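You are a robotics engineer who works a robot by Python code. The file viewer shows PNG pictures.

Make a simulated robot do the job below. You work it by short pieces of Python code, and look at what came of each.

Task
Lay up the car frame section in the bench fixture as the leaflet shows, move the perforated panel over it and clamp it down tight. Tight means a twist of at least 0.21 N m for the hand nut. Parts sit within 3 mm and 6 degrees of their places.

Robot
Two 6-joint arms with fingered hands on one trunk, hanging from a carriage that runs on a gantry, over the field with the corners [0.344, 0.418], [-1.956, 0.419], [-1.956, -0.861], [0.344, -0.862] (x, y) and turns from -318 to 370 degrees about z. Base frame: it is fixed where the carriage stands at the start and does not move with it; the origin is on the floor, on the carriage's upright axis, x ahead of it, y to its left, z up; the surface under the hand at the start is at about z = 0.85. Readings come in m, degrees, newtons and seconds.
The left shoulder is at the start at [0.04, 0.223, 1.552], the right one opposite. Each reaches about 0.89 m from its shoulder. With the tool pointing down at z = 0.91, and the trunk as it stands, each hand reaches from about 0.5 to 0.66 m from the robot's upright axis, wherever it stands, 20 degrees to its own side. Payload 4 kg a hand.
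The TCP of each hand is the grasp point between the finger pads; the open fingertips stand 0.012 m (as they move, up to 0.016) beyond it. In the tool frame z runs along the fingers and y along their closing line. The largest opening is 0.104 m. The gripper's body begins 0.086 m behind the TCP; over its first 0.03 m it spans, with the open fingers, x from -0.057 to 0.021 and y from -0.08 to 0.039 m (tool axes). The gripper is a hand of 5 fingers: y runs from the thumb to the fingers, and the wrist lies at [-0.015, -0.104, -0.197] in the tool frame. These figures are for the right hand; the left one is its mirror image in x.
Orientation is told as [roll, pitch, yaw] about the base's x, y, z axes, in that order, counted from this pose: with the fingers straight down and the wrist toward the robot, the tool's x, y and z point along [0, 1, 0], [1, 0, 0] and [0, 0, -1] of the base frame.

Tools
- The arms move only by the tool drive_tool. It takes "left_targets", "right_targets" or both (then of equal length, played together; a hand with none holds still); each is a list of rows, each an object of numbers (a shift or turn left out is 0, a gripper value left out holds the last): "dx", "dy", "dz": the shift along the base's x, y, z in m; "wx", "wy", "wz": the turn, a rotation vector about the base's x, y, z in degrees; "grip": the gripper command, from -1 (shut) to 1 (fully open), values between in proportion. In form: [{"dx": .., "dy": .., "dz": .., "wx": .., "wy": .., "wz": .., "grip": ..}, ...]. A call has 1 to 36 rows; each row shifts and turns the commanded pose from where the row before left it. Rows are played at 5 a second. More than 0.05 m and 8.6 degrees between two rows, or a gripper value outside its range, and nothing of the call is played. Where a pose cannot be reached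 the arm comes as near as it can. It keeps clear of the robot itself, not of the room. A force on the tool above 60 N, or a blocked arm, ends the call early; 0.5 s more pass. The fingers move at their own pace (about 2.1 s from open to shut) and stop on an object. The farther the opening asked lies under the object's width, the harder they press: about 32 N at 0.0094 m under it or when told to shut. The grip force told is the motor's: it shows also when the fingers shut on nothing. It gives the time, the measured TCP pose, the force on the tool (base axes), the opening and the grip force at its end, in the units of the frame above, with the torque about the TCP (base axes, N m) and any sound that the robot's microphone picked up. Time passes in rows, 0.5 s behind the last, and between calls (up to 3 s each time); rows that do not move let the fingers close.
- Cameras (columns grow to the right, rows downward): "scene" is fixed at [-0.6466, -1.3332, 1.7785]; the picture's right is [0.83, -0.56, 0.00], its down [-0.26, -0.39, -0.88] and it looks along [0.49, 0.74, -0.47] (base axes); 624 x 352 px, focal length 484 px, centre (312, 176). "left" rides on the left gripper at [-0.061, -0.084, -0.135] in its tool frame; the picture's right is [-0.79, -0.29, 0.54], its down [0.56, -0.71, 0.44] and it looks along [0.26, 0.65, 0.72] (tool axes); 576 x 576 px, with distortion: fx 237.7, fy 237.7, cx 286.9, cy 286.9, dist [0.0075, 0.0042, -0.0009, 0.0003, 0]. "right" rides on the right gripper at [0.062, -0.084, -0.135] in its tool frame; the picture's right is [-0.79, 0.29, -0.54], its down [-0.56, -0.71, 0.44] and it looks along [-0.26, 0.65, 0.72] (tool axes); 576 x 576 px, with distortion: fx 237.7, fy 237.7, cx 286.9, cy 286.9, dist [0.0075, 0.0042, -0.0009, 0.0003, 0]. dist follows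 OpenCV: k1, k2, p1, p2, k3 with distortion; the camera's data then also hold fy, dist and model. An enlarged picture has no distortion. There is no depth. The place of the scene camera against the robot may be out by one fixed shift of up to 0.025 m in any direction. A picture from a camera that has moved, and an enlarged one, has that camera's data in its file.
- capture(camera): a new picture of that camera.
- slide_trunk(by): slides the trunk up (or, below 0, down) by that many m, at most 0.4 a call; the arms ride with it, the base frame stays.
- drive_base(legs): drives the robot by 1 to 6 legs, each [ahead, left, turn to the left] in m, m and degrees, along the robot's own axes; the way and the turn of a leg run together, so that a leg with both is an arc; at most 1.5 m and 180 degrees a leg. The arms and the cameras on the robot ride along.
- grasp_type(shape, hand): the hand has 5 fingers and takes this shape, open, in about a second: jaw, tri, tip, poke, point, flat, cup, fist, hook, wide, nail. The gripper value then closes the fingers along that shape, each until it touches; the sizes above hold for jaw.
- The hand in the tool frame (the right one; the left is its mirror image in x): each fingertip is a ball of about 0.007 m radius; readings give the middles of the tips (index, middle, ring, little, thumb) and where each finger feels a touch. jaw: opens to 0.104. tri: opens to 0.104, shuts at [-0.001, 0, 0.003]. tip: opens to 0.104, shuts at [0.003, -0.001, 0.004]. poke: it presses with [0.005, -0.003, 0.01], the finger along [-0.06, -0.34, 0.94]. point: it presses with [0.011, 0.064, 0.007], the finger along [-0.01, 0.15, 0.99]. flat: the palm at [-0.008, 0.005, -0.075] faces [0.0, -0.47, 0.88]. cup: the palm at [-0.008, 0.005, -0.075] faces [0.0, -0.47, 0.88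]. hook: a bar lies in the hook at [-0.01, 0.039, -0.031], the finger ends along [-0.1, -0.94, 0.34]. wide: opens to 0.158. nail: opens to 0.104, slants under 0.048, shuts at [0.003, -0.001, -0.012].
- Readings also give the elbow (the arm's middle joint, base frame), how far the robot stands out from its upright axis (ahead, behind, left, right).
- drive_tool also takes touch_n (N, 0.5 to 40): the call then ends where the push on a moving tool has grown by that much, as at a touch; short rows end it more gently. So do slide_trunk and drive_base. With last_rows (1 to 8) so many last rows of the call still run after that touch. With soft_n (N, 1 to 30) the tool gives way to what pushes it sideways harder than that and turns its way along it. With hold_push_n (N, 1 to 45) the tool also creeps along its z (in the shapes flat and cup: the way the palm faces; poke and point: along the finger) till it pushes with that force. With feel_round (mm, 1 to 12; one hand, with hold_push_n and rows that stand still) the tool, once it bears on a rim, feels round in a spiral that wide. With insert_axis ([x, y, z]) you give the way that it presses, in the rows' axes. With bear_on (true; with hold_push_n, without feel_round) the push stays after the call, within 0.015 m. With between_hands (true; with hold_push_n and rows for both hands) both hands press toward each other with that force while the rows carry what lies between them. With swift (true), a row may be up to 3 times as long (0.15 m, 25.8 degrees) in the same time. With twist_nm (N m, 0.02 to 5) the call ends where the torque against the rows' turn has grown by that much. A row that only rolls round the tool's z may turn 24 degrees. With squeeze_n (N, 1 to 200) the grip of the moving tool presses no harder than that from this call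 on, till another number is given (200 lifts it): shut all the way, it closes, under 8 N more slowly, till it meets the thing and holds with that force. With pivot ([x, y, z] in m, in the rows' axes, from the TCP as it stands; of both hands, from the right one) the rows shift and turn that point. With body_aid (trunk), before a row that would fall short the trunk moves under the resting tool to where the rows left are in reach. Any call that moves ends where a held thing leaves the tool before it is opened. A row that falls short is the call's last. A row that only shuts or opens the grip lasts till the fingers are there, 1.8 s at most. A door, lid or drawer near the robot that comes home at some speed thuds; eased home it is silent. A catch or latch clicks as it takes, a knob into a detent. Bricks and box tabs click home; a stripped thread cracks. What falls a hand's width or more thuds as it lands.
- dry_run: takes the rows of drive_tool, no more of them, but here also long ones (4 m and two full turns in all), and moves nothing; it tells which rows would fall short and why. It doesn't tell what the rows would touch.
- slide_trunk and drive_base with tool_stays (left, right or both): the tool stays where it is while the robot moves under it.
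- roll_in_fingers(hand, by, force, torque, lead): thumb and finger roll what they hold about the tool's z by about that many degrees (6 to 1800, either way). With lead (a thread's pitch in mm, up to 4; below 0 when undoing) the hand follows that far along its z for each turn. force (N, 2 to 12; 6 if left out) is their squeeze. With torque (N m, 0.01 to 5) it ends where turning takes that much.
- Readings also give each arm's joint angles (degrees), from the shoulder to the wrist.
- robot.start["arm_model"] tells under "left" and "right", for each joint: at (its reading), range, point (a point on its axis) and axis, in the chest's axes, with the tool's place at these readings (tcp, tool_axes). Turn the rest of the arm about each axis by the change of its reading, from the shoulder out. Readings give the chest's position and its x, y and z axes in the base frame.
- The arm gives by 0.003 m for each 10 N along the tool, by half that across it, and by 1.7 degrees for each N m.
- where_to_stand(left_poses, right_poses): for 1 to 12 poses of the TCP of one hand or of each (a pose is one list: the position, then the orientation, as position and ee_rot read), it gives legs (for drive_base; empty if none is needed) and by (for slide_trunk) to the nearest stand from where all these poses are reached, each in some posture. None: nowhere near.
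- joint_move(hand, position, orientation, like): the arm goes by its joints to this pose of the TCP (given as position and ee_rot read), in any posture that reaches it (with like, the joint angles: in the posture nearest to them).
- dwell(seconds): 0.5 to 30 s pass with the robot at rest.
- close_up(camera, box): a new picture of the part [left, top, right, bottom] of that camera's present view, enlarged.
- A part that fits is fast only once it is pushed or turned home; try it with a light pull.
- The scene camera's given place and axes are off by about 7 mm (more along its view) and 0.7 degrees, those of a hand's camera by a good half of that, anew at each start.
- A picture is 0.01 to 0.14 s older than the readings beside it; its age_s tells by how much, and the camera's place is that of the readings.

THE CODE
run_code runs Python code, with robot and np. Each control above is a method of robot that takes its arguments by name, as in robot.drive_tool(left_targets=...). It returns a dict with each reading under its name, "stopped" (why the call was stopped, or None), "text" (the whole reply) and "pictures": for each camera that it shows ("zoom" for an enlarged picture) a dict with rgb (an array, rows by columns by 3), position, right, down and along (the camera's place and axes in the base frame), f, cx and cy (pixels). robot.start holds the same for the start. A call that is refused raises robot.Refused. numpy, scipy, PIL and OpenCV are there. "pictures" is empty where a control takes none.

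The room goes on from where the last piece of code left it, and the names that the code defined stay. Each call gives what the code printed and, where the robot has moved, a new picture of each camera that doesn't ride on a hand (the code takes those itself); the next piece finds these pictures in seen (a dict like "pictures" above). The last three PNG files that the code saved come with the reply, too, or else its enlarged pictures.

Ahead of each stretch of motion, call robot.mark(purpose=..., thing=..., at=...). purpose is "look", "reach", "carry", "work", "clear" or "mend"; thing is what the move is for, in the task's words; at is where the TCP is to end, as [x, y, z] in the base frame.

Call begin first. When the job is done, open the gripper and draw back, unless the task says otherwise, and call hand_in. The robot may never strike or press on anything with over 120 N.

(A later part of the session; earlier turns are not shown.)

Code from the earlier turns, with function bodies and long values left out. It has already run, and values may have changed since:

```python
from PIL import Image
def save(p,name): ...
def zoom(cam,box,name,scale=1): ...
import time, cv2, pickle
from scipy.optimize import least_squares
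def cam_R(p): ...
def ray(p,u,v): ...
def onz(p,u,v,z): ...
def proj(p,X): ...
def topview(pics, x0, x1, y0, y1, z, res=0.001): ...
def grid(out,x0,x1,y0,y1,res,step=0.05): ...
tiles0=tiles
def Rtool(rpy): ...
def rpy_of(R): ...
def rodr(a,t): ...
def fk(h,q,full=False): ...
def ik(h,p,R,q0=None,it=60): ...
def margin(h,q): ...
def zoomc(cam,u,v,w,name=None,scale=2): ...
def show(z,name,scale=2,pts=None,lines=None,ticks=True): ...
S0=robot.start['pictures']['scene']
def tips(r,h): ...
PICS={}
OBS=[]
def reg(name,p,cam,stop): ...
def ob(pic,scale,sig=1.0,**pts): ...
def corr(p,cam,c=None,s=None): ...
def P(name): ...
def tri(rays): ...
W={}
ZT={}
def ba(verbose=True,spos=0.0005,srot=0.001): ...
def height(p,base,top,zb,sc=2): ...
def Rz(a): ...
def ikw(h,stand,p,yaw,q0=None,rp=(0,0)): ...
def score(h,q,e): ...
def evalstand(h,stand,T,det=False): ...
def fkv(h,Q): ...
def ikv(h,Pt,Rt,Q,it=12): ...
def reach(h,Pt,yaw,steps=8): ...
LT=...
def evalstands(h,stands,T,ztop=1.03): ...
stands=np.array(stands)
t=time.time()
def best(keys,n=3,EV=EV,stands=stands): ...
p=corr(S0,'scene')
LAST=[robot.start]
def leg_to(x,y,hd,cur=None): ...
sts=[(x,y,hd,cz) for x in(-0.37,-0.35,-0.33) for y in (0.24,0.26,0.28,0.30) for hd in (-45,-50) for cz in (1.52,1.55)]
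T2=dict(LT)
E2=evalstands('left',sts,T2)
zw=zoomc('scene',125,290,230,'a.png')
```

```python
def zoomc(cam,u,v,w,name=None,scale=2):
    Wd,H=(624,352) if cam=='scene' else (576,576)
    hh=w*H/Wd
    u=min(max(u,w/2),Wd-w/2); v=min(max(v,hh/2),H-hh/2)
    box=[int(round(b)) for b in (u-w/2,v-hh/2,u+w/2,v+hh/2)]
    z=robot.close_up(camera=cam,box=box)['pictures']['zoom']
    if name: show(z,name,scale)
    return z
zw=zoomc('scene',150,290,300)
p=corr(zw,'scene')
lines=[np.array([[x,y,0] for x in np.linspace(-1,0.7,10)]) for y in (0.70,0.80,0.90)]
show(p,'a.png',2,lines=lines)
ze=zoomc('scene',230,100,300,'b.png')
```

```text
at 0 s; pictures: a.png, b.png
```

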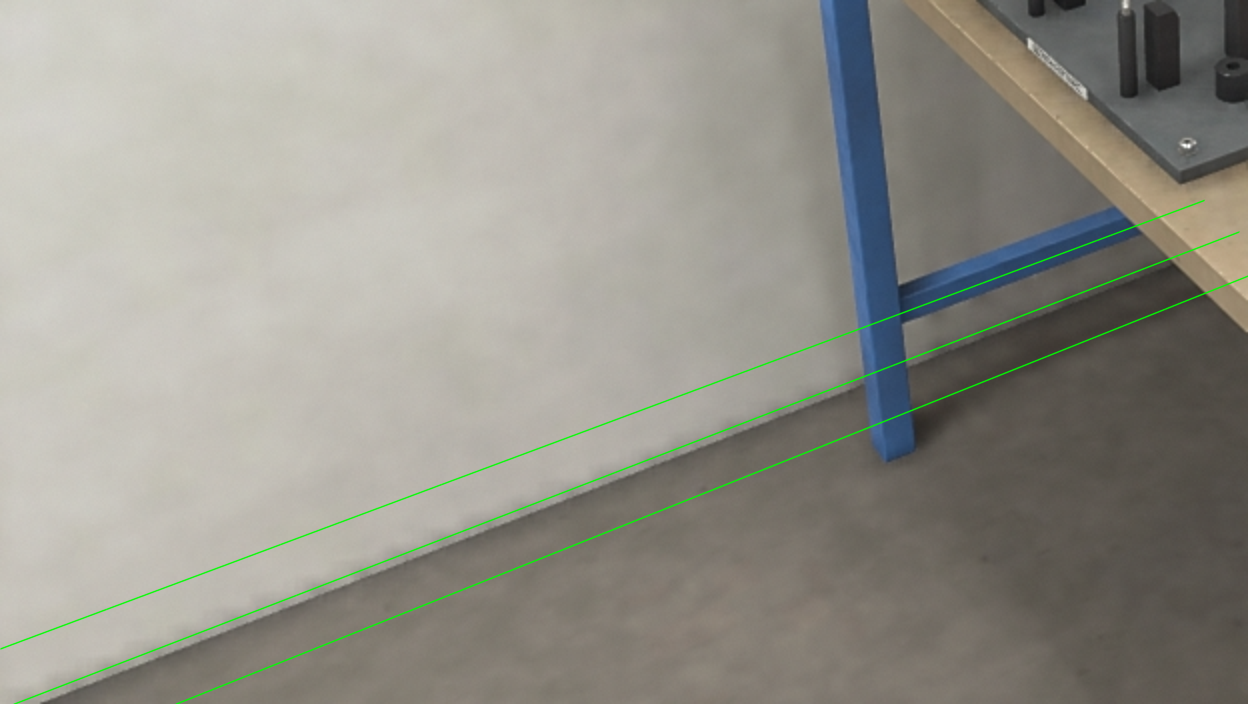

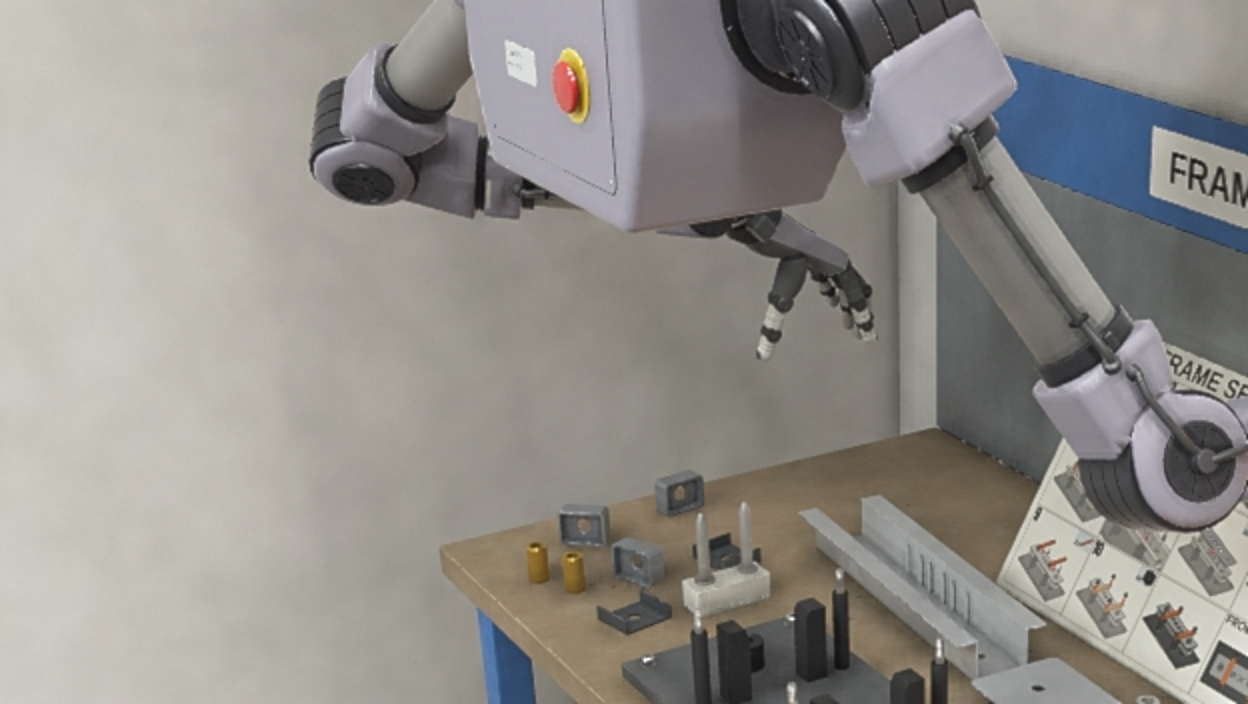

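```python
def armpts(h,Q):
    pp,RR,Pn,A=fkv(h,Q)
    fe=Pn[:,3]+A[:,3]*np.einsum('ni,ni->n',Pn[:,4]-Pn[:,3],A[:,3])[:,None]
    return pp,RR,Pn,A,fe
def evalstands(h,stands,T,ztop=1.03):
    stands=np.array(stands); out={}
    c,s=np.cos(np.radians(stands[:,2])),np.sin(np.radians(stands[:,2]))
    wy=lambda X: stands[:,1]+s*X[:,0]+c*X[:,1]
    for k,(p,yaws) in T.items():
        best=np.full(len(stands),-999.)
        for yaw in yaws:
            sc=np.full(len(stands),999.)
            for zz in (p[2],ztop):
                dx,dy=p[0]-stands[:,0],p[1]-stands[:,1]
                Pt=np.c_[c*dx+s*dy,-s*dx+c*dy,zz-stands[:,3]]
                Q,e,sv,mg=reach(h,Pt,yaw-stands[:,2],5)
                pp,RR,Pn,A,fe=armpts(h,Q)
                wall=0.785-np.max([wy(Pn[:,2])+0.085,wy(Pn[:,4])+0.06,wy(fe)+0.05],0)
                sc=np.minimum(sc,np.where(e<1e-3,np.minimum(np.minimum(mg,(sv-0.02)*500),(wall-0.02)*400),-10-e*300))
            best=np.maximum(best,sc)
        out[k]=best
    return out
LT={'pinA':([.249,.378,.93],[-45,-20]),'pinB':([.199,.378,.93],[-45,-20]),'bossL':([.161,.214,.945],[-45]),'bossR':([.161,-.054,.945],[-60,-35]),
 'ch':([.385,.262,.893],[-5]),'chP':([.161,.08,.937],[0]),'U1':([.125,.394,.862],[12]),'U2':([.272,.47,.862],[-82]),
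 'UL':([.161,.214,.905],[-90]),'UR':([.161,-.054,.905],[-90]),'s1':([.08,.529,.885],[-20,20]),'s2':([.101,.485,.885],[-20,20]),
 'b1':([.161,.591,.885],[49]),'b2':([.167,.468,.885],[26]),'b3':([.286,.609,.885],[-82]),'bP':([.161,.026,.93],[-90]),
 'w1':([.161,.591,.885],[-41]),'w2':([.167,.468,.885],[-64]),'w3':([.286,.609,.885],[8]),'wP':([.161,.026,.95],[0]),'wP3':([.161,.134,.95],[0]),
 'U2+':([.272,.47,.862],[98]),'b3+':([.286,.609,.885],[98]),'UL+':([.161,.214,.905],[90]),'UR+':([.161,-.054,.905],[90]),'bP+':([.161,.026,.93],[90]),'bP3+':([.161,.134,.93],[90])}
stands=[]
for hd in (-60,-45,-30,-15,0,15):
  for sx in np.arange(-0.40,-0.12,0.045):
    for sy in np.arange(-0.1,0.56,0.045):
      for cz in (1.46,1.55):
        b=np.array([sx,sy,0])-Rz(hd)@np.array([0.04,0.223,0]); stands.append((b[0],b[1],hd,cz))
stands=np.array(stands); t=time.time(); EV=evalstands('left',stands,LT); print(len(stands),time.time()-t)
def best(keys,n=2,EV=None,stands_=None):
    EV=EV or globals()['EV']; S=stands if stands_ is None else stands_
    m=np.min([EV[k] for k in keys],0); print(keys)
    for i in np.argsort(-m)[:n]: print(' ',round(m[i],1),S[i].round(3),' '.join('%s:%d'%(k,EV[k][i]) for k in EV if EV[k][i]>0))
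best(['pinA','pinB','bossL','bossR','ch','chP'],3)
best(['pinA','pinB','bossL','bossR','ch','chP','U1','UL','UR'])
best(['U1','U2','UL','UR'])
best(['U2','UL'])
best(['s1','s2','bossL','UR'])
best(['s1','s2','bossL'])
best(['b1','b2','bP']); best(['b3']); best(['w1','w2','w3','wP3']); best(['w1','w2','w3','wP']); best(['b1','b2','b3+','bP3+'])
```

```text
1260 39.48984169960022
['pinA', 'pinB', 'bossL', 'bossR', 'ch', 'chP']
  9.4 [-0.215 -0.188  0.     1.46 ] pinA:26 pinB:19 bossL:12 bossR:9 ch:21 chP:13 UL:24 bP:4 wP:4 wP3:13 UL+:8 bP3+:11
  8.3 [ -0.226  -0.125 -15.      1.55 ] pinA:11 pinB:8 bossL:15 bossR:16 ch:10 chP:23 UL:24 UR:20 bP:28 wP:9 wP3:23 UL+:13 bP+:1 bP3+:14
  7.0 [-0.111 -0.281 15.     1.46 ] pinA:11 pinB:21 bossL:22 bossR:6 ch:14 chP:9 UL:7 s2:8 b2:11 wP:7 wP3:13 UL+:16 bP3+:13
['pinA', 'pinB', 'bossL', 'bossR', 'ch', 'chP', 'U1', 'UL', 'UR']
  6.6 [ -0.361   0.221 -45.      1.55 ] pinA:21 pinB:16 bossL:30 bossR:13 ch:6 chP:11 U1:20 UL:35 UR:20 s2:0 b2:12 bP:27 wP:7 wP3:16 bP3+:0
  6.4 [ -0.321   0.087 -30.      1.55 ] pinA:22 pinB:12 bossL:27 bossR:6 ch:13 chP:6 U1:14 UL:35 UR:13 b2:11 bP:24 wP:0 wP3:14 UL+:5 bP+:1 bP3+:6
['U1', 'U2', 'UL', 'UR']
  5.2 [ -0.316   0.266 -45.      1.55 ] pinA:14 pinB:11 bossL:27 bossR:5 ch:22 chP:2 U1:23 U2:5 UL:30 UR:12 b2:7 bP:18 wP3:6 U2+:1 b3+:16
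  3.7 [ -0.366   0.222 -30.      1.46 ] pinA:32 pinB:23 bossL:25 ch:23 U1:15 U2:5 UL:22 UR:3 b2:19 bP:10 b3+:8
['U2', 'UL']
  14.8 [ -0.226   0.1   -15.      1.46 ] pinA:19 pinB:8 bossL:8 ch:26 U1:5 U2:20 UL:14 b3+:9
  12.9 [ -0.226   0.055 -15.      1.46 ] pinA:4 bossL:6 ch:32 U2:12 UL:14 U2+:0 b3+:15
['s1', 's2', 'bossL', 'UR']
  9.8 [ -0.361   0.01  -15.      1.55 ] pinA:21 pinB:27 bossL:40 bossR:5 chP:7 U1:21 UL:23 UR:10 s1:9 s2:20 b2:24 bP:20 wP:0 wP3:15 UL+:15 bP3+:8
  7.8 [-0.395 -0.098  0.     1.46 ] pinB:18 bossL:31 bossR:3 chP:7 U1:33 UR:7 s1:20 s2:27 b2:16 bP:10 wP3:16 UL+:15 bP3+:6
['s1', 's2', 'bossL']
  30.7 [ -0.496   0.1   -15.      1.46 ] pinA:2 pinB:32 bossL:30 bossR:0 chP:5 U1:37 s1:32 s2:43 b1:8 b2:34 wP:0 wP3:10
  29.3 [-0.395 -0.053  0.     1.46 ] pinB:29 bossL:29 chP:0 U1:40 UL:6 UR:2 s1:30 s2:36 b2:30 bP:11 wP3:8 UL+:10 bP3+:1
['b1', 'b2', 'bP']
  24.9 [ -0.411   0.132 -30.      1.55 ] pinA:25 pinB:29 bossL:39 bossR:11 chP:11 U1:23 UL:27 s1:2 s2:20 b1:25 b2:31 bP:24 wP:6 wP3:17 UL+:9 bP3+:4
  19.5 [ -0.411   0.087 -30.      1.55 ] pinA:20 pinB:23 bossL:40 bossR:15 chP:16 U1:19 UL:25 s2:6 b1:19 b2:27 bP:29 wP:10 wP3:23 UL+:8 bP3+:9
['b3']
  -3.8 [-0.17   0.307  0.     1.46 ] U2:5 b1:2 w2:11 w3:25 b3+:8
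  -3.8 [-0.17   0.262  0.     1.46 ] pinA:1 U2:7 s1:1 b1:16 w2:11 w3:27 b3+:8
['w1', 'w2', 'w3', 'wP3']
  -12.6 [ -0.366   0.222 -30.      1.55 ] pinA:39 pinB:38 bossL:25 bossR:0 U1:26 UL:32 s1:0 s2:22 b1:8 b2:37 bP:12 w3:6 wP3:3 UL+:8
  -14.0 [ -0.316   0.055 -15.      1.46 ] pinA:35 pinB:21 bossL:20 ch:32 U1:9 UL:19 b2:3 bP:9 w2:0 w3:9 U2+:9 UL+:5
['w1', 'w2', 'w3', 'wP']
  -14.1 [ -0.456   0.267 -30.      1.46 ] pinA:43 pinB:41 bossL:25 chP:2 U1:31 UL:23 s2:17 b1:5 b2:30 w3:14 wP3:5
  -15.4 [ -0.411   0.222 -30.      1.55 ] pinA:34 pinB:39 bossL:27 chP:3 U1:26 UL:26 s1:4 s2:26 b1:18 b2:35 w2:10 wP:0 wP3:8
['b1', 'b2', 'b3+', 'bP3+']
  -13.7 [ -0.361   0.266 -45.      1.55 ] pinA:20 pinB:14 bossL:32 bossR:10 chP:8 U1:26 UL:37 b2:8 bP:23 wP:5 wP3:12 bP3+:2
  -13.8 [ -0.321   0.222 -30.      1.55 ] pinA:39 pinB:31 bossL:21 U1:25 UL:30 s2:22 b1:1 b2:31 bP:7 w3:0 UL+:5 bP3+:0
at 0 s; pictures: none, as the robot has not moved
```

```python
LOG=[]
def rep(r,hs=('left',),tipsalso=False):
    LAST[0]=r; LOG.append({k:v for k,v in r.items() if k!='pictures'})
    print('t',r['time_s'],'stopped:',r['stopped'],'| base',r['robot x, y, heading'],'chest z',r['chest position'][2])
    for h in hs:
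        print(' ',h,r[h+'_position'],r[h+'_ee_rot'],'F',r[h+'_force'],'T',r[h+'_wrist_torque'],'gap',r[h+'_finger_gap'],'grip',r[h+'_grip_force'])
        if tipsalso: print('   tips',r[h+'_fingertips'],'q',r[h+'_joint angles'])
    known=set(robot.start.keys())
    ex={k:v for k,v in r.items() if k not in known}
    if ex: print('  extra',ex)
    return r
robot.mark(purpose='reach',thing='locating pin',at=[0.182,0.265,1.10])
r=robot.drive_base(legs=[leg_to(-0.33,0.09,-30,(0,0,0))])
rep(r,('left','right')); print(r['text'])
r=robot.grasp_type(shape='tri',hand='left'); rep(r,('left',),True)
L1=robot.capture(camera='left')['pictures']['left']; save(L1,'a.png')
R1=robot.capture(camera='right')['pictures']['right']; save(R1,'b.png')
```

```text
t 2.5 stopped: None | base [-0.3342, 0.0909, -30.2] chest z 1.5519
  left [0.1786, 0.2651, 1.1007] [0.0, -0.1, -30.1] F [-0.9, 0.4, -0.5] T [0.0, -0.03, -0.01] gap 0.1036 grip 0.1
  right [-0.0341, -0.5737, 1.1166] [0.1, 0.0, -30.1] F [-0.5, 0.0, 0.3] T [-0.03, -0.01, -0.06] gap 0.1038 grip 0.0
time_s: 2.5
left_position: [0.1786, 0.2651, 1.1007]
left_ee_rot: [0.0, -0.1, -30.1]
left_force: [-0.9, 0.4, -0.5]
left_wrist_torque: [0.0, -0.03, -0.01]
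left_finger_gap: 0.1036
left_grip_force: 0.1
left_shape: jaw
left_fingertips: [[-0.011, 0.0578, 0.0036], [0.0096, 0.0589, 0.0036], [0.0316, 0.0591, 0.0001], [0.0549, 0.055, -0.0179], [-0.0001, -0.0592, 0.0023]]
left_joint angles: [-32.9, 48.5, 0.0, 123.7, 19.9, -49.1, 33.3]
left_elbow: [-0.1429, 0.5336, 1.3449]
right_position: [-0.0341, -0.5737, 1.1166]
right_ee_rot: [0.1, 0.0, -30.1]
right_force: [-0.5, 0.0, 0.3]
right_wrist_torque: [-0.03, -0.01, -0.06]
right_finger_gap: 0.1038
right_grip_force: 0.0
right_shape: jaw
right_fingertips: [[0.0116, 0.0576, 0.003], [-0.0103, 0.0585, 0.0041], [-0.0309, 0.0583, -0.0004], [-0.0556, 0.0546, -0.018], [0.0001, -0.0589, 0.0016]]
right_joint angles: [21.5, 21.9, 0.0, 82.6, 22.8, -67.6, -3.0]
right_elbow: [-0.3492, -0.3074, 1.2664]
trunk travel left (down, up): [-0.725, 0.075]
robot x, y, heading: [-0.3342, 0.0909, -30.2]
stands out: [0.668, 0.128, 0.561, 0.487]
chest position: [-0.3345, 0.0913, 1.5519]
chest axes: [[0.865, -0.5017, -0.0001], [0.5017, 0.865, 0.0001], [0.0001, -0.0001, 1.0]]
t 3.4 stopped: None | base [-0.3347, 0.0911, -30.2] chest z 1.5519
  left [0.1782, 0.265, 1.1008] [0.0, -0.1, -30.1] F [-0.1, -0.4, -0.2] T [0.02, 0.02, 0.01] gap 0.1037 grip 0.0
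   tips [[-0.011, 0.0578, 0.0036], [0.0096, 0.0589, 0.0036], [0.0259, -0.0075, -0.0513], [0.0422, -0.0094, -0.0554], [-0.0001, -0.0592, 0.0023]] q [-32.9, 48.5, 0.0, 123.7, 19.9, -49.1, 33.3]
at 3 s; pictures: scene, a.png, b.png
```

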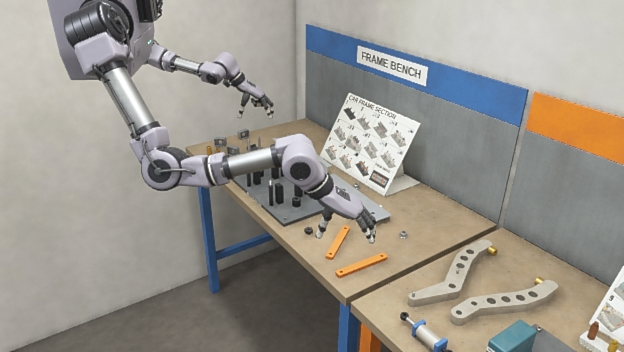

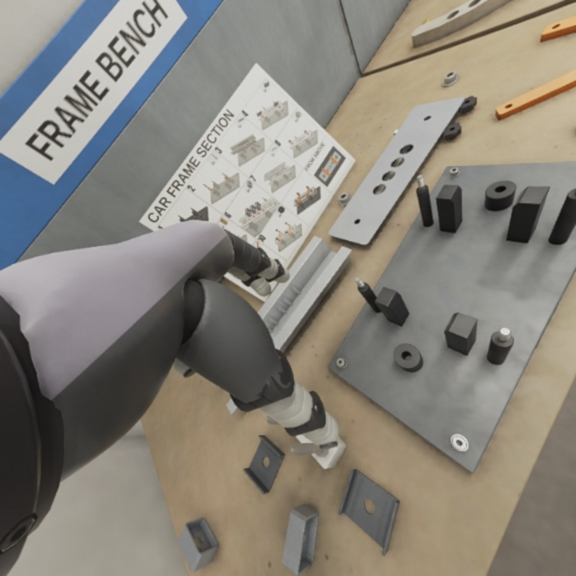

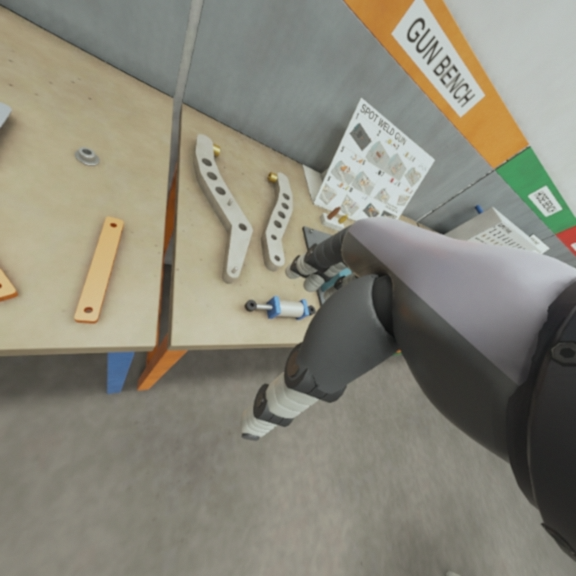

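```python
za=zoomc('left',262,150,130,'a.png')
zb=zoomc('scene',375,122,104,'b.png')
zc=zoomc('left',410,150,170,'c.png')
```

```text
at 3 s; pictures: a.png, b.png, c.png
```

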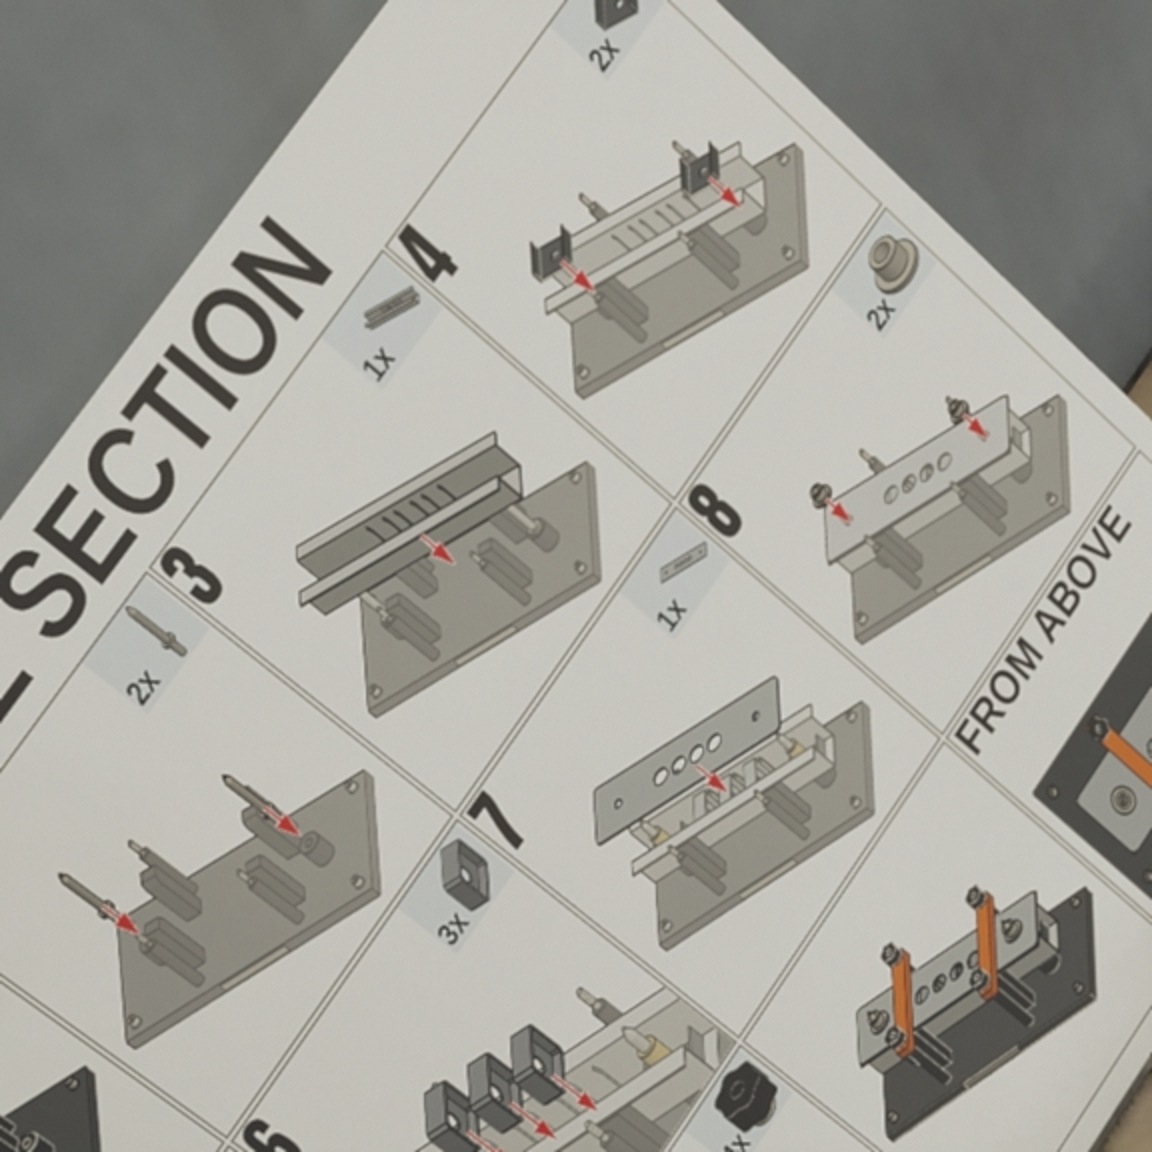

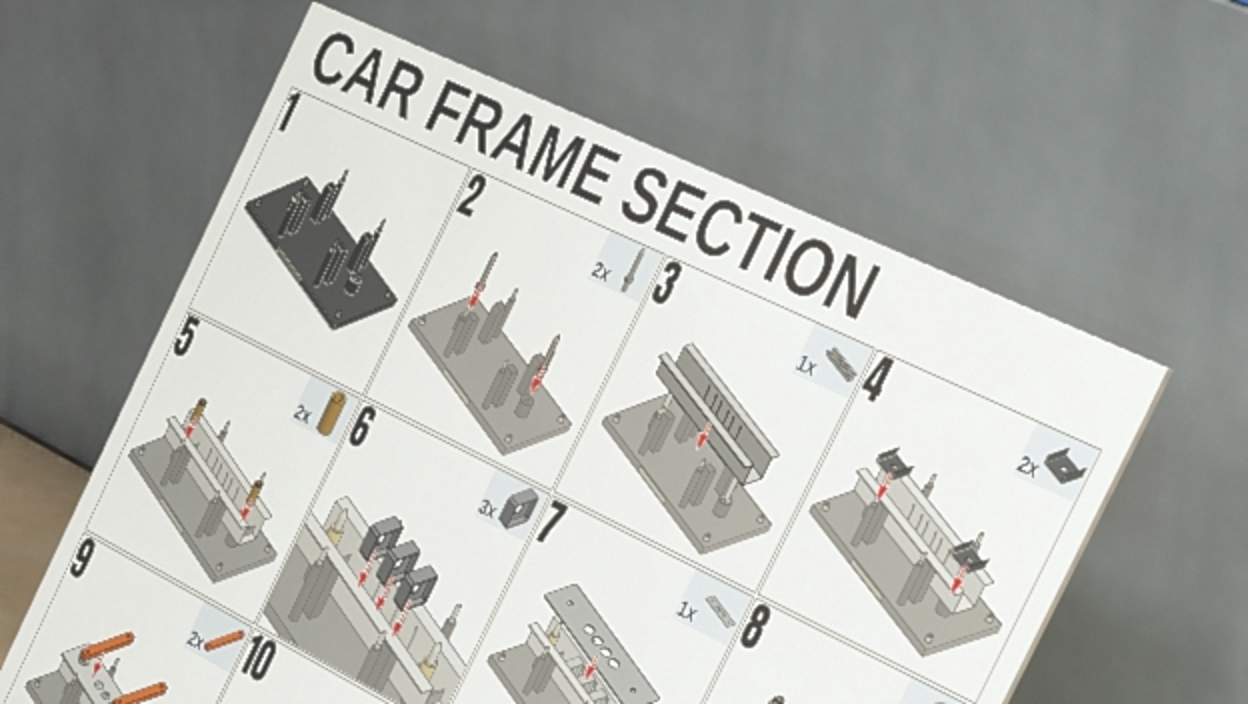

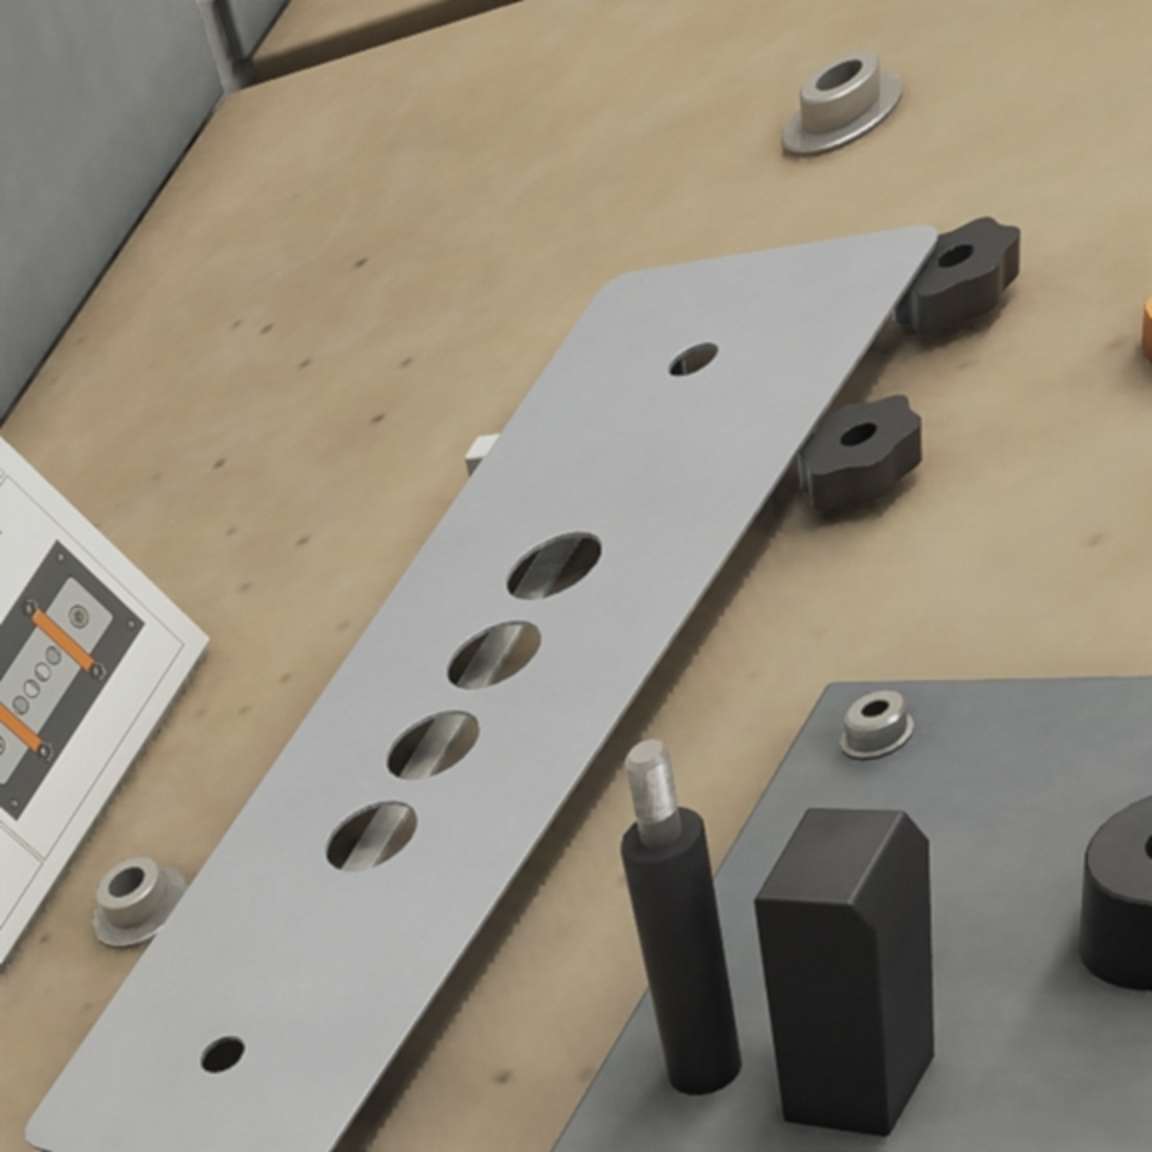

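```python
from scipy import ndimage as ndi
STOP=[1]
def cur(cam):
    return corr(robot.capture(camera=cam)['pictures'][cam],cam)
def zat(cam,X,w=None,base=None):
    base=base or cur(cam); u,v=proj(base,X)[0]
    return zoomc(cam,u,v,w or (104 if cam=='scene' else 96))
def rect(p,X,half,res):
    n=int(round(half/res)); g=np.arange(-n,n+1)*res
    XX,YY=np.meshgrid(X[0]-g,X[1]-g,indexing='ij'); Pn=np.c_[XX.ravel(),YY.ravel(),np.full(XX.size,X[2])]
    uv=proj(p,Pn).astype(np.float32)
    return cv2.remap(np.asarray(p['rgb']).astype(np.uint8),uv[:,0].reshape(XX.shape),uv[:,1].reshape(XX.shape),cv2.INTER_CUBIC),n
def gray(p):
    if '_g' not in p: p['_g']=ndi.gaussian_filter(np.asarray(p['rgb']).astype(float),(0.7,0.7,0))
    return p['_g']
def samp(p,Pn):
    uv=proj(p,Pn.reshape(-1,3)); g=gray(p)
    return np.stack([ndi.map_coordinates(g[...,c],[uv[:,1],uv[:,0]],order=1,mode='nearest') for c in range(3)],-1).reshape(Pn.shape[:-1]+(3,))
def fitcirc(p,X,r,search=0.004,sign=0,arc=None,fixr=False,band=0.0008):
    # circle in the horizontal plane through X; sign +1: brighter outside
    X=np.array(X,float); an=np.radians(np.arange(0,360,5.) if arc is None else np.arange(arc[0],arc[1],4.)); D=np.c_[np.cos(an),np.sin(an),0*an]
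    def ed(a,b): return np.linalg.norm(b-a,axis=-1) if sign==0 else sign*(b-a).mean(-1)
    if search>0:
        g=np.arange(-search,search+1e-9,0.0003); C=np.array([[a,b,0] for a in g for b in g])+X
        sc=np.sqrt(np.maximum(0,ed(samp(p,C[:,None]+D*(r-0.0005)),samp(p,C[:,None]+D*(r+0.0005))))).mean(1); X=C[np.argmax(sc)]
    for it in range(3):
        rr=r+np.linspace(-band,band,41); Pn=X+D[:,None]*rr[None,:,None]
        e=ed(samp(p,Pn-D[:,None]*0.00015),samp(p,Pn+D[:,None]*0.00015)); k=e.argmax(1); E=Pn[np.arange(len(an)),k]; w=np.sqrt(np.maximum(e.max(1),0)); w=np.minimum(w/np.median(w+1e-9),1)*((k>0)&(k<40))
        f=lambda x: w*(np.hypot(E[:,0]-x[0],E[:,1]-x[1])-(r if fixr else x[2]))/0.00015
        s=least_squares(f,[X[0],X[1],r],loss='cauchy',x_scale=1e-3); X[:2]=s.x[:2]; r=r if fixr else s.x[2]
    return X,r,np.median(np.abs(f(s.x)))*0.15
MONT=[]
def thumbn(p,X,r,label,half=None):
    half=half or max(0.012,r*1.6); res=half/120; im,n=rect(p,X,half,res)
    lo,hi=np.percentile(im,[1,99]); im=np.clip((im.astype(float)-lo)*255/max(hi-lo,1),0,255).astype(np.uint8).copy()
    for a in np.radians(np.arange(0,360,15)): cv2.circle(im,(int(round(n+np.cos(a)*r/res)),int(round(n+np.sin(a)*r/res))),1,(255,0,0),-1)
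    cv2.putText(im,label,(3,14),0,0.45,(0,255,0),1); MONT.append(im[:240,:240])
def mont(name='m.png',cols=5):
    ims=MONT[:]; MONT.clear()
    if not ims: return
    while len(ims)%cols: ims.append(np.zeros_like(ims[0]))
    Image.fromarray(np.vstack([np.hstack(ims[i:i+cols]) for i in range(0,len(ims),cols)])).save(name)
def besttile(tl,X,cam):
    uv=[proj(corr(t,cam),X)[0] for t in tl]; h,w=tl[0]['rgb'].shape[:2]
    return tl[int(np.argmax([min(u,w-u,v,h-v) for u,v in uv]))]
def meas(cam,name,X,r,tl=None,stop=None,sig=0.7,add=True,**kw):
    stop=STOP[0] if stop is None else stop
    z=besttile(tl,X,cam) if tl is not None else zat(cam,X)
    pn='%s_%s_%s'%(cam,stop,name); reg(pn,z,cam,stop); p=P(pn)
    C,rr,q=fitcirc(p,X,r,**kw); u,v=proj(p,C)[0]
    if add: OBS[:]=[o for o in OBS if not(o[0]==pn and o[1]==name)]; OBS.append((pn,name,u,v,sig))
    thumbn(p,C,rr,'%s %s'%(cam[0],name)); print('%-6s %-8s'%(cam,name),C,'r %.2f q %.2f'%(rr*1e3,q)); return C
G={'bossL':([.161,.214,.891],.0062),'bossR':([.161,-.054,.891],.0062),'u1hole':([.125,.394,.853],.0065),'u2hole':([.2716,.4696,.853],.0065),
   'scNL':([.081,.274,.870],.0025),'scFL':([.241,.274,.870],.0025),'scFR':([.241,-.112,.870],.0025),'scNR':([.081,-.112,.870],.0025)}
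for k,(X,r_) in G.items():
    if k not in('bossL','u2hole','scFL'): meas('scene',k,X,r_,tl=tiles0,stop=0,sign=1 if k[0]!='u' else -1,search=0.005)
    if k!='scNR': meas('left',k,X,r_,sign=1 if k[0]!='u' else -1,search=0.006)
mont()
zd=zoomc('left',450,350,250,'a.png')
```

```text
left   bossL    [0.1599 0.2133 0.891 ] r 6.18 q 0.02
scene  bossR    [ 0.1633 -0.0522  0.891 ] r 5.99 q 0.11
left   bossR    [ 0.161  -0.0576  0.891 ] r 6.09 q 0.04
scene  u1hole   [0.1238 0.3905 0.853 ] r 6.38 q 0.06
left   u1hole   [0.1244 0.3948 0.853 ] r 6.17 q 0.11
left   u2hole   [0.2714 0.4704 0.853 ] r 6.14 q 0.09
scene  scNL     [0.0843 0.2785 0.87  ] r 2.54 q 0.18
left   scNL     [0.079  0.2686 0.87  ] r 2.98 q 0.03
left   scFL     [0.2414 0.2694 0.87  ] r 2.96 q 0.04
scene  scFR     [ 0.2367 -0.1087  0.87  ] r 2.18 q 0.09
left   scFR     [ 0.2426 -0.1146  0.87  ] r 2.85 q 0.04
scene  scNR     [ 0.0839 -0.1063  0.87  ] r 2.71 q 0.02
at 3 s; pictures: m.png, a.png
```

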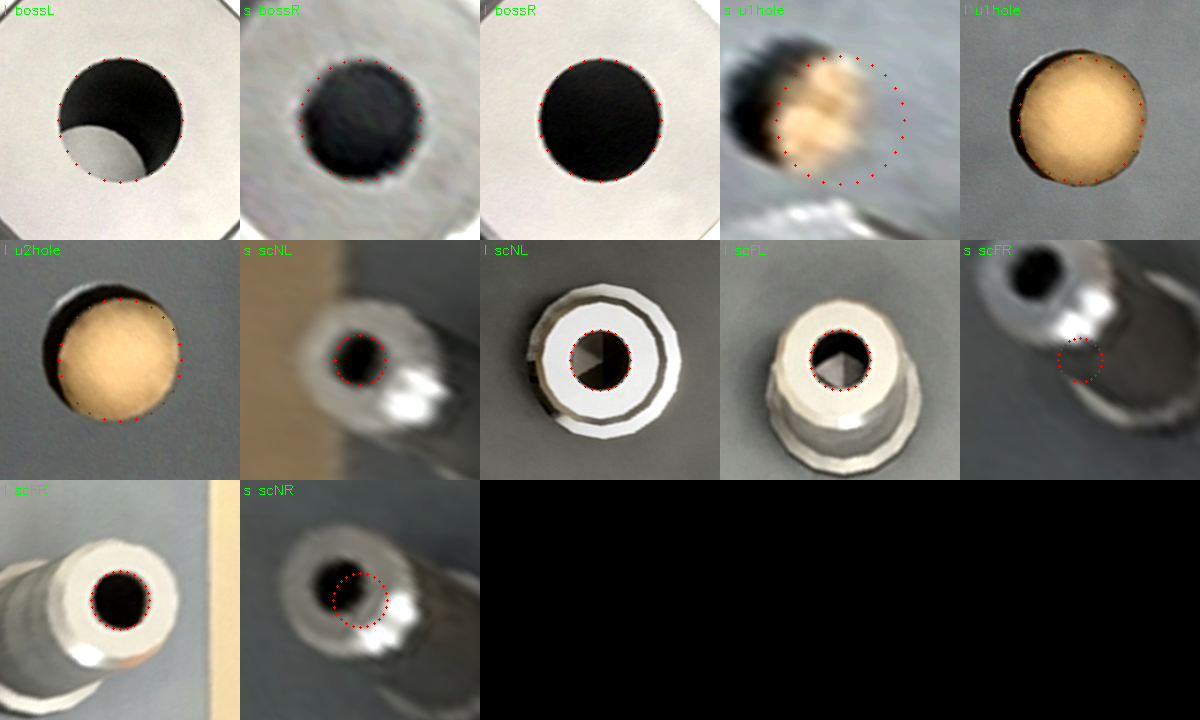

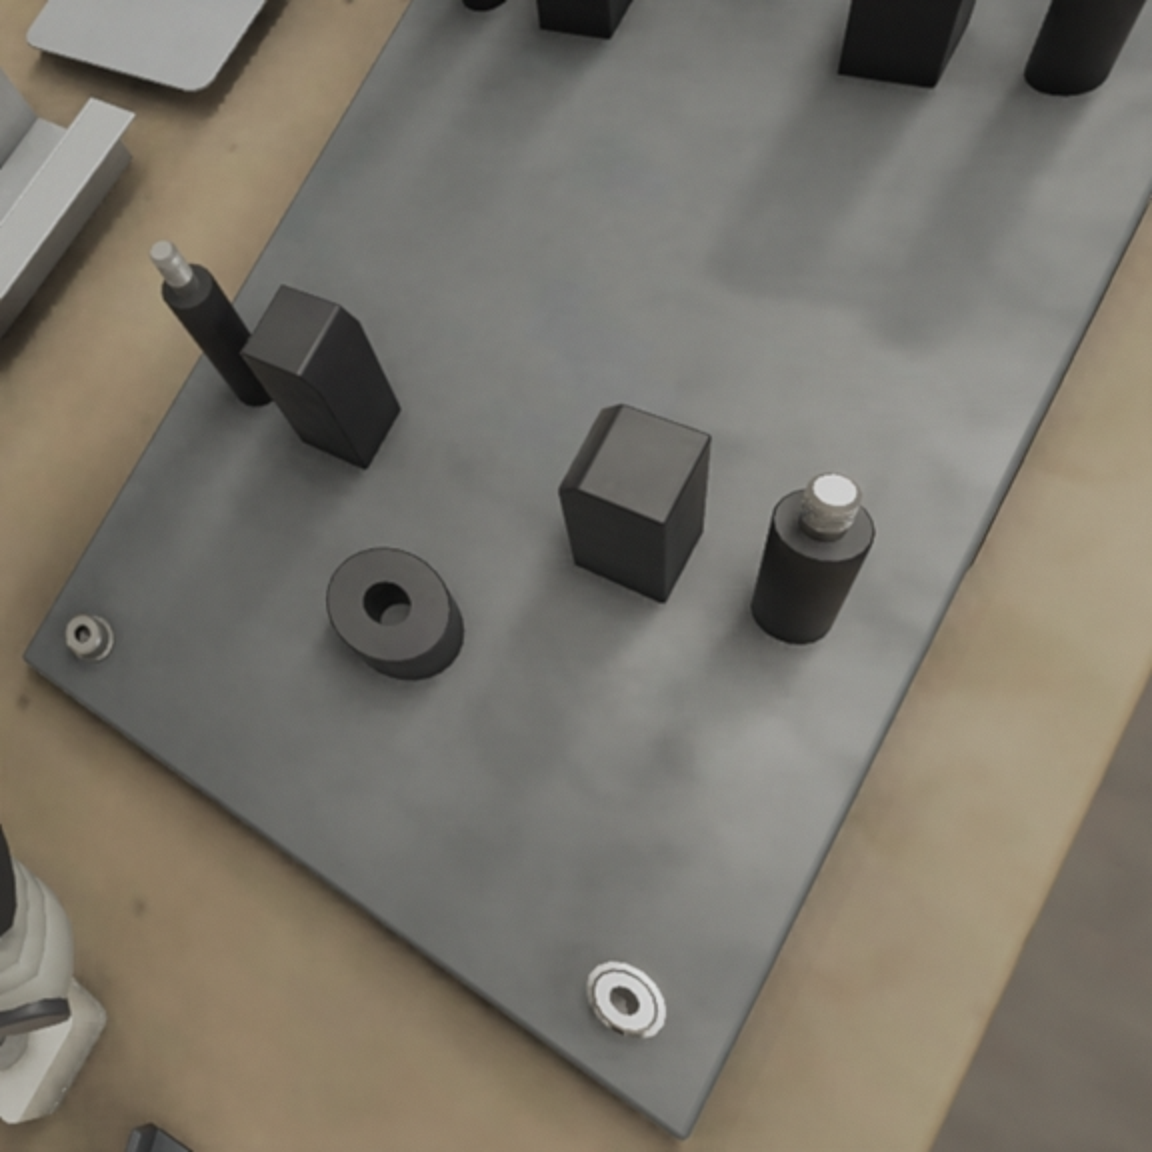

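```python
def drop(cam,stop,name): OBS[:]=[o for o in OBS if not(o[1]==name and PICS[o[0]]['cam']==cam and PICS[o[0]]['stop']==stop)]
drop('scene',0,'u1hole'); drop('left',1,'u1hole'); drop('left',1,'u2hole'); drop('left',0,'u2hole'); drop('scene',0,'u2hole')
G={'scFR':([.245,-.104,.870],.0027),'scNR':([.085,-.104,.870],.0027),'pnL':([.367,.025,.865],.0065),'pnR':([.356,-.247,.865],.0065),
   'pn1':([.364,-.058,.865],.013),'pn4':([.359,-.164,.865],.013),'col1':([.438,-.052,.865],.0062),'col2':([.365,-.392,.865],.0062),
   'nut1':([.114,-.205,.865],.0042),'nut2':([.292,-.216,.865],.0042),'nut3':([.295,-.284,.865],.0042),
   'b1F':([.219,-.268,.865],.0047),'b1N':([.097,-.352,.865],.0047),'b2F':([.221,-.448,.865],.0047),'b2N':([.073,-.439,.865],.0047)}
SC={}
for k,(X,r_) in G.items(): SC[k]=meas('scene',k,X,r_,tl=tiles0,stop=0,sign=1,search=0.002)
mont('m.png')
ob('z2',2,1.5,stNR=(496,267),stFR=(810,173),stNL=(296,113),stFL=(598,24),cNL=(136,222),cFR=(1028,501),cNR=(615,652),postNL=(336,139),postNR=(535,297))
reg('zd',zd,'left',1); reg('zc',zc,'left',1)
ob('zd',2,1.0,stNL=(834,491),stFL=(163,251),cNL=(685,1136),postNL=(665,522))
ob('zc',2,1.0,stFR=(648,754),cFR=(828,685),leafR=(208,638))
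ob('z6',2,1.5,leafR=(751,668)); ZT['leafR']=0
ba();
for k in ['bossR','scNL','scFR','stNL','stFL','stFR','cNL','cFR','postNL','pinA','pinB']: print(k,W[k])
```

```text
scene  scFR     [ 0.2453 -0.1044  0.87  ] r 2.62 q 0.17
scene  scNR     [ 0.0854 -0.1043  0.87  ] r 2.52 q 0.10
scene  pnL      [0.3674 0.0248 0.865 ] r 6.47 q 0.17
scene  pnR      [ 0.356  -0.2468  0.865 ] r 6.52 q 0.19
scene  pn1      [ 0.3638 -0.0584  0.865 ] r 13.16 q 0.08
scene  pn4      [ 0.3595 -0.164   0.865 ] r 13.23 q 0.10
scene  col1     [ 0.4384 -0.0521  0.865 ] r 6.35 q 0.14
scene  col2     [ 0.3645 -0.3925  0.865 ] r 6.38 q 0.11
scene  nut1     [ 0.1144 -0.2049  0.865 ] r 4.18 q 0.12
scene  nut2     [ 0.2916 -0.2156  0.865 ] r 4.24 q 0.12
scene  nut3     [ 0.2948 -0.2838  0.865 ] r 4.13 q 0.14
scene  b1F      [ 0.2188 -0.2678  0.865 ] r 4.57 q 0.11
scene  b1N      [ 0.0966 -0.3522  0.865 ] r 4.62 q 0.08
scene  b2F      [ 0.2209 -0.4482  0.865 ] r 4.64 q 0.09
scene  b2N      [ 0.0726 -0.4389  0.865 ] r 4.64 q 0.08
scene mm [ 2.0007 -9.1263 27.2887] deg [-0.2777  0.4995 -0.156 ] sd [8.1 8.  4.2]
left mm [-1.6365 -1.6287  0.6154] deg [0.1673 0.1217 0.1631] sd [2.  1.9 2.2]
right mm [ 0. -0.  0.] deg [-0. -0. -0.] sd [4. 4. 4.]
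table 0.8529765242546056 0.0017768321065786115 cost 4.7874597368866 n 43
bossR [ 0.1602 -0.0563  0.8929]
scNL [0.0798 0.2683 0.8746]
scFR [ 0.2402 -0.1111  0.8741]
stNL [0.0851 0.1621 0.9651]
stFL [0.2345 0.163  0.9677]
stFR [ 0.2347 -0.0067  0.9666]
cNL [0.0606 0.2864 0.8645]
cFR [ 0.2596 -0.1303  0.8629]
postNL [0.1083 0.1739 0.9411]
pinA [0.2496 0.3786 0.9553]
pinB [0.1997 0.3783 0.9553]
at 3 s; pictures: m.png
```

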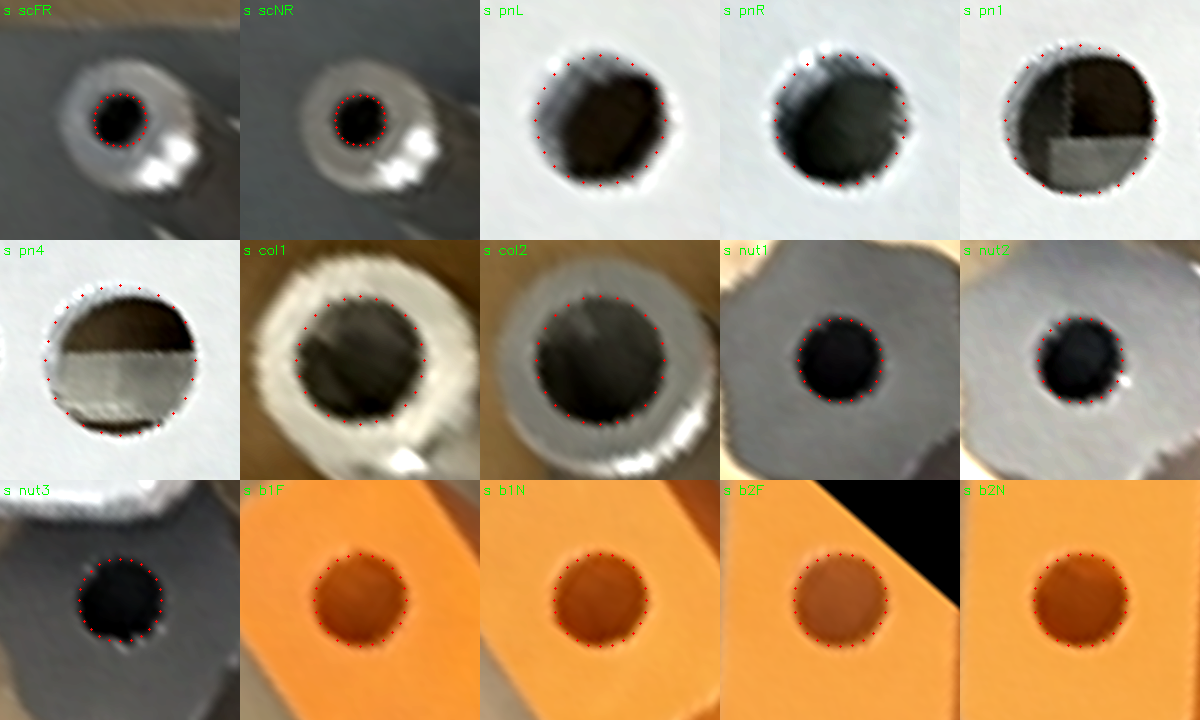

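```python
def sceneat(name,z):
    o=[o for o in OBS if o[1]==name and PICS[o[0]]['cam']=='scene'][0]; return onz(P(o[0]),o[2],o[3],z)
for k,z,r_ in [('pnL',.878,.0064),('pnR',.878,.0064),('pn1',.878,.013),('pn4',.878,.013),('col1',.868,.0063),('col2',.868,.0063),('nut2',.870,.0042),('nut3',.870,.0042),('b1F',.863,.0046)]:
    meas('left',k,sceneat(k,z),r_,sign=1,search=0.012 if k[:2]=='pn' else 0.008,sig=1.0)
for k,z,r_ in [('col2',.868,.0063),('b2F',.863,.0046),('b2N',.863,.0046),('b1N',.863,.0046)]:
    meas('right',k,sceneat(k,z),r_,sign=1,search=0.01)
for k in ('stNL','stFL','stFR'):
    drop('left',1,k); meas('left',k,W[k],0.003,sign=0,search=0.0012,band=0.0005)
mont('m.png')
ba();
for k in W:
    if k[:2]!='t0': print(k,W[k])
```

```text
left   pnL      [0.3557 0.0168 0.878 ] r 6.34 q 0.06
left   pnR      [ 0.3527 -0.2533  0.878 ] r 6.21 q 0.13
left   pn1      [ 0.3504 -0.0889  0.878 ] r 12.74 q 0.12
left   pn4      [ 0.3439 -0.1692  0.878 ] r 12.76 q 0.05
left   col1     [ 0.4343 -0.048   0.868 ] r 6.43 q 0.03
left   col2     [ 0.363  -0.4009  0.868 ] r 5.90 q 0.25
left   nut2     [ 0.2865 -0.2135  0.87  ] r 4.20 q 0.06
left   nut3     [ 0.2885 -0.2905  0.87  ] r 4.61 q 0.08
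left   b1F      [ 0.2203 -0.2593  0.863 ] r 4.69 q 0.07
right  col2     [ 0.3607 -0.3903  0.868 ] r 6.45 q 0.04
right  b2F      [ 0.222 -0.445  0.863] r 4.78 q 0.04
right  b2N      [ 0.0728 -0.4378  0.863 ] r 4.81 q 0.04
right  b1N      [ 0.0961 -0.3514  0.863 ] r 4.41 q 0.08
left   stNL     [0.0851 0.1619 0.9651] r 3.03 q 0.02
left   stFL     [0.2351 0.163  0.9677] r 2.97 q 0.02
left   stFR     [ 0.2356 -0.0075  0.9666] r 2.99 q 0.03
scene mm [  4.6343 -16.5482  27.01  ] deg [-0.4938  0.4059 -0.0166] sd [5.6 7.  3.2]
left mm [-0.8577 -3.5092  0.734 ] deg [-0.3001 -0.158   0.2345] sd [1.9 1.7 1.7]
right mm [ 2.1056  1.4264 -1.3272] deg [-0.0648  0.1523  0.1762] sd [3.2 2.9 2.7]
table 0.8503234043605947 0.0015609720623392502 cost 63.52514050978928 n 68
  big scene_0_pnR pnR [  2.3649 -10.1347]
  big scene_0_pn4 pn4 [-1.5753  2.0696]
  big left_1_pnR pnR [3.7472 1.8489]
pinA [0.2495 0.3788 0.9554]
pinB [0.1996 0.3783 0.9558]
ch_n_out [0.3509 0.4486 0.8944]
ch_n_in [0.3738 0.447  0.8939]
ch_f_in [0.4281 0.4422 0.8943]
ch_f_out [0.4512 0.4407 0.8929]
u2hole [0.2716 0.4696 0.8532]
leafL [0.4797 0.2548 0.8504]
bossR [ 0.1616 -0.0536  0.8923]
scNL [0.0797 0.2691 0.8753]
scFR [ 0.2418 -0.108   0.8727]
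stFR [ 0.2361 -0.0047  0.9666]
stNL [0.0856 0.1626 0.9662]
stFL [0.2353 0.1642 0.9679]
cNL [0.0604 0.2872 0.8652]
cFR [ 0.2613 -0.1271  0.8613]
postNL [0.1087 0.1747 0.9419]
leafR [ 0.4847 -0.1643  0.8503]
pnL [0.3609 0.016  0.8711]
pnR [ 0.3539 -0.2497  0.8741]
pn1 [ 0.3471 -0.0803  0.8816]
pn4 [ 0.3506 -0.1724  0.8706]
col1 [ 0.4406 -0.0486  0.8617]
col2 [ 0.3639 -0.3927  0.8658]
nut2 [ 0.291  -0.2147  0.8641]
nut3 [ 0.2912 -0.2865  0.8674]
b1F [ 0.224  -0.2595  0.8579]
b1N [ 0.0932 -0.3549  0.8683]
b2F [ 0.2201 -0.4478  0.8652]
b2N [ 0.0702 -0.4402  0.8673]
at 3 s; pictures: m.png
```

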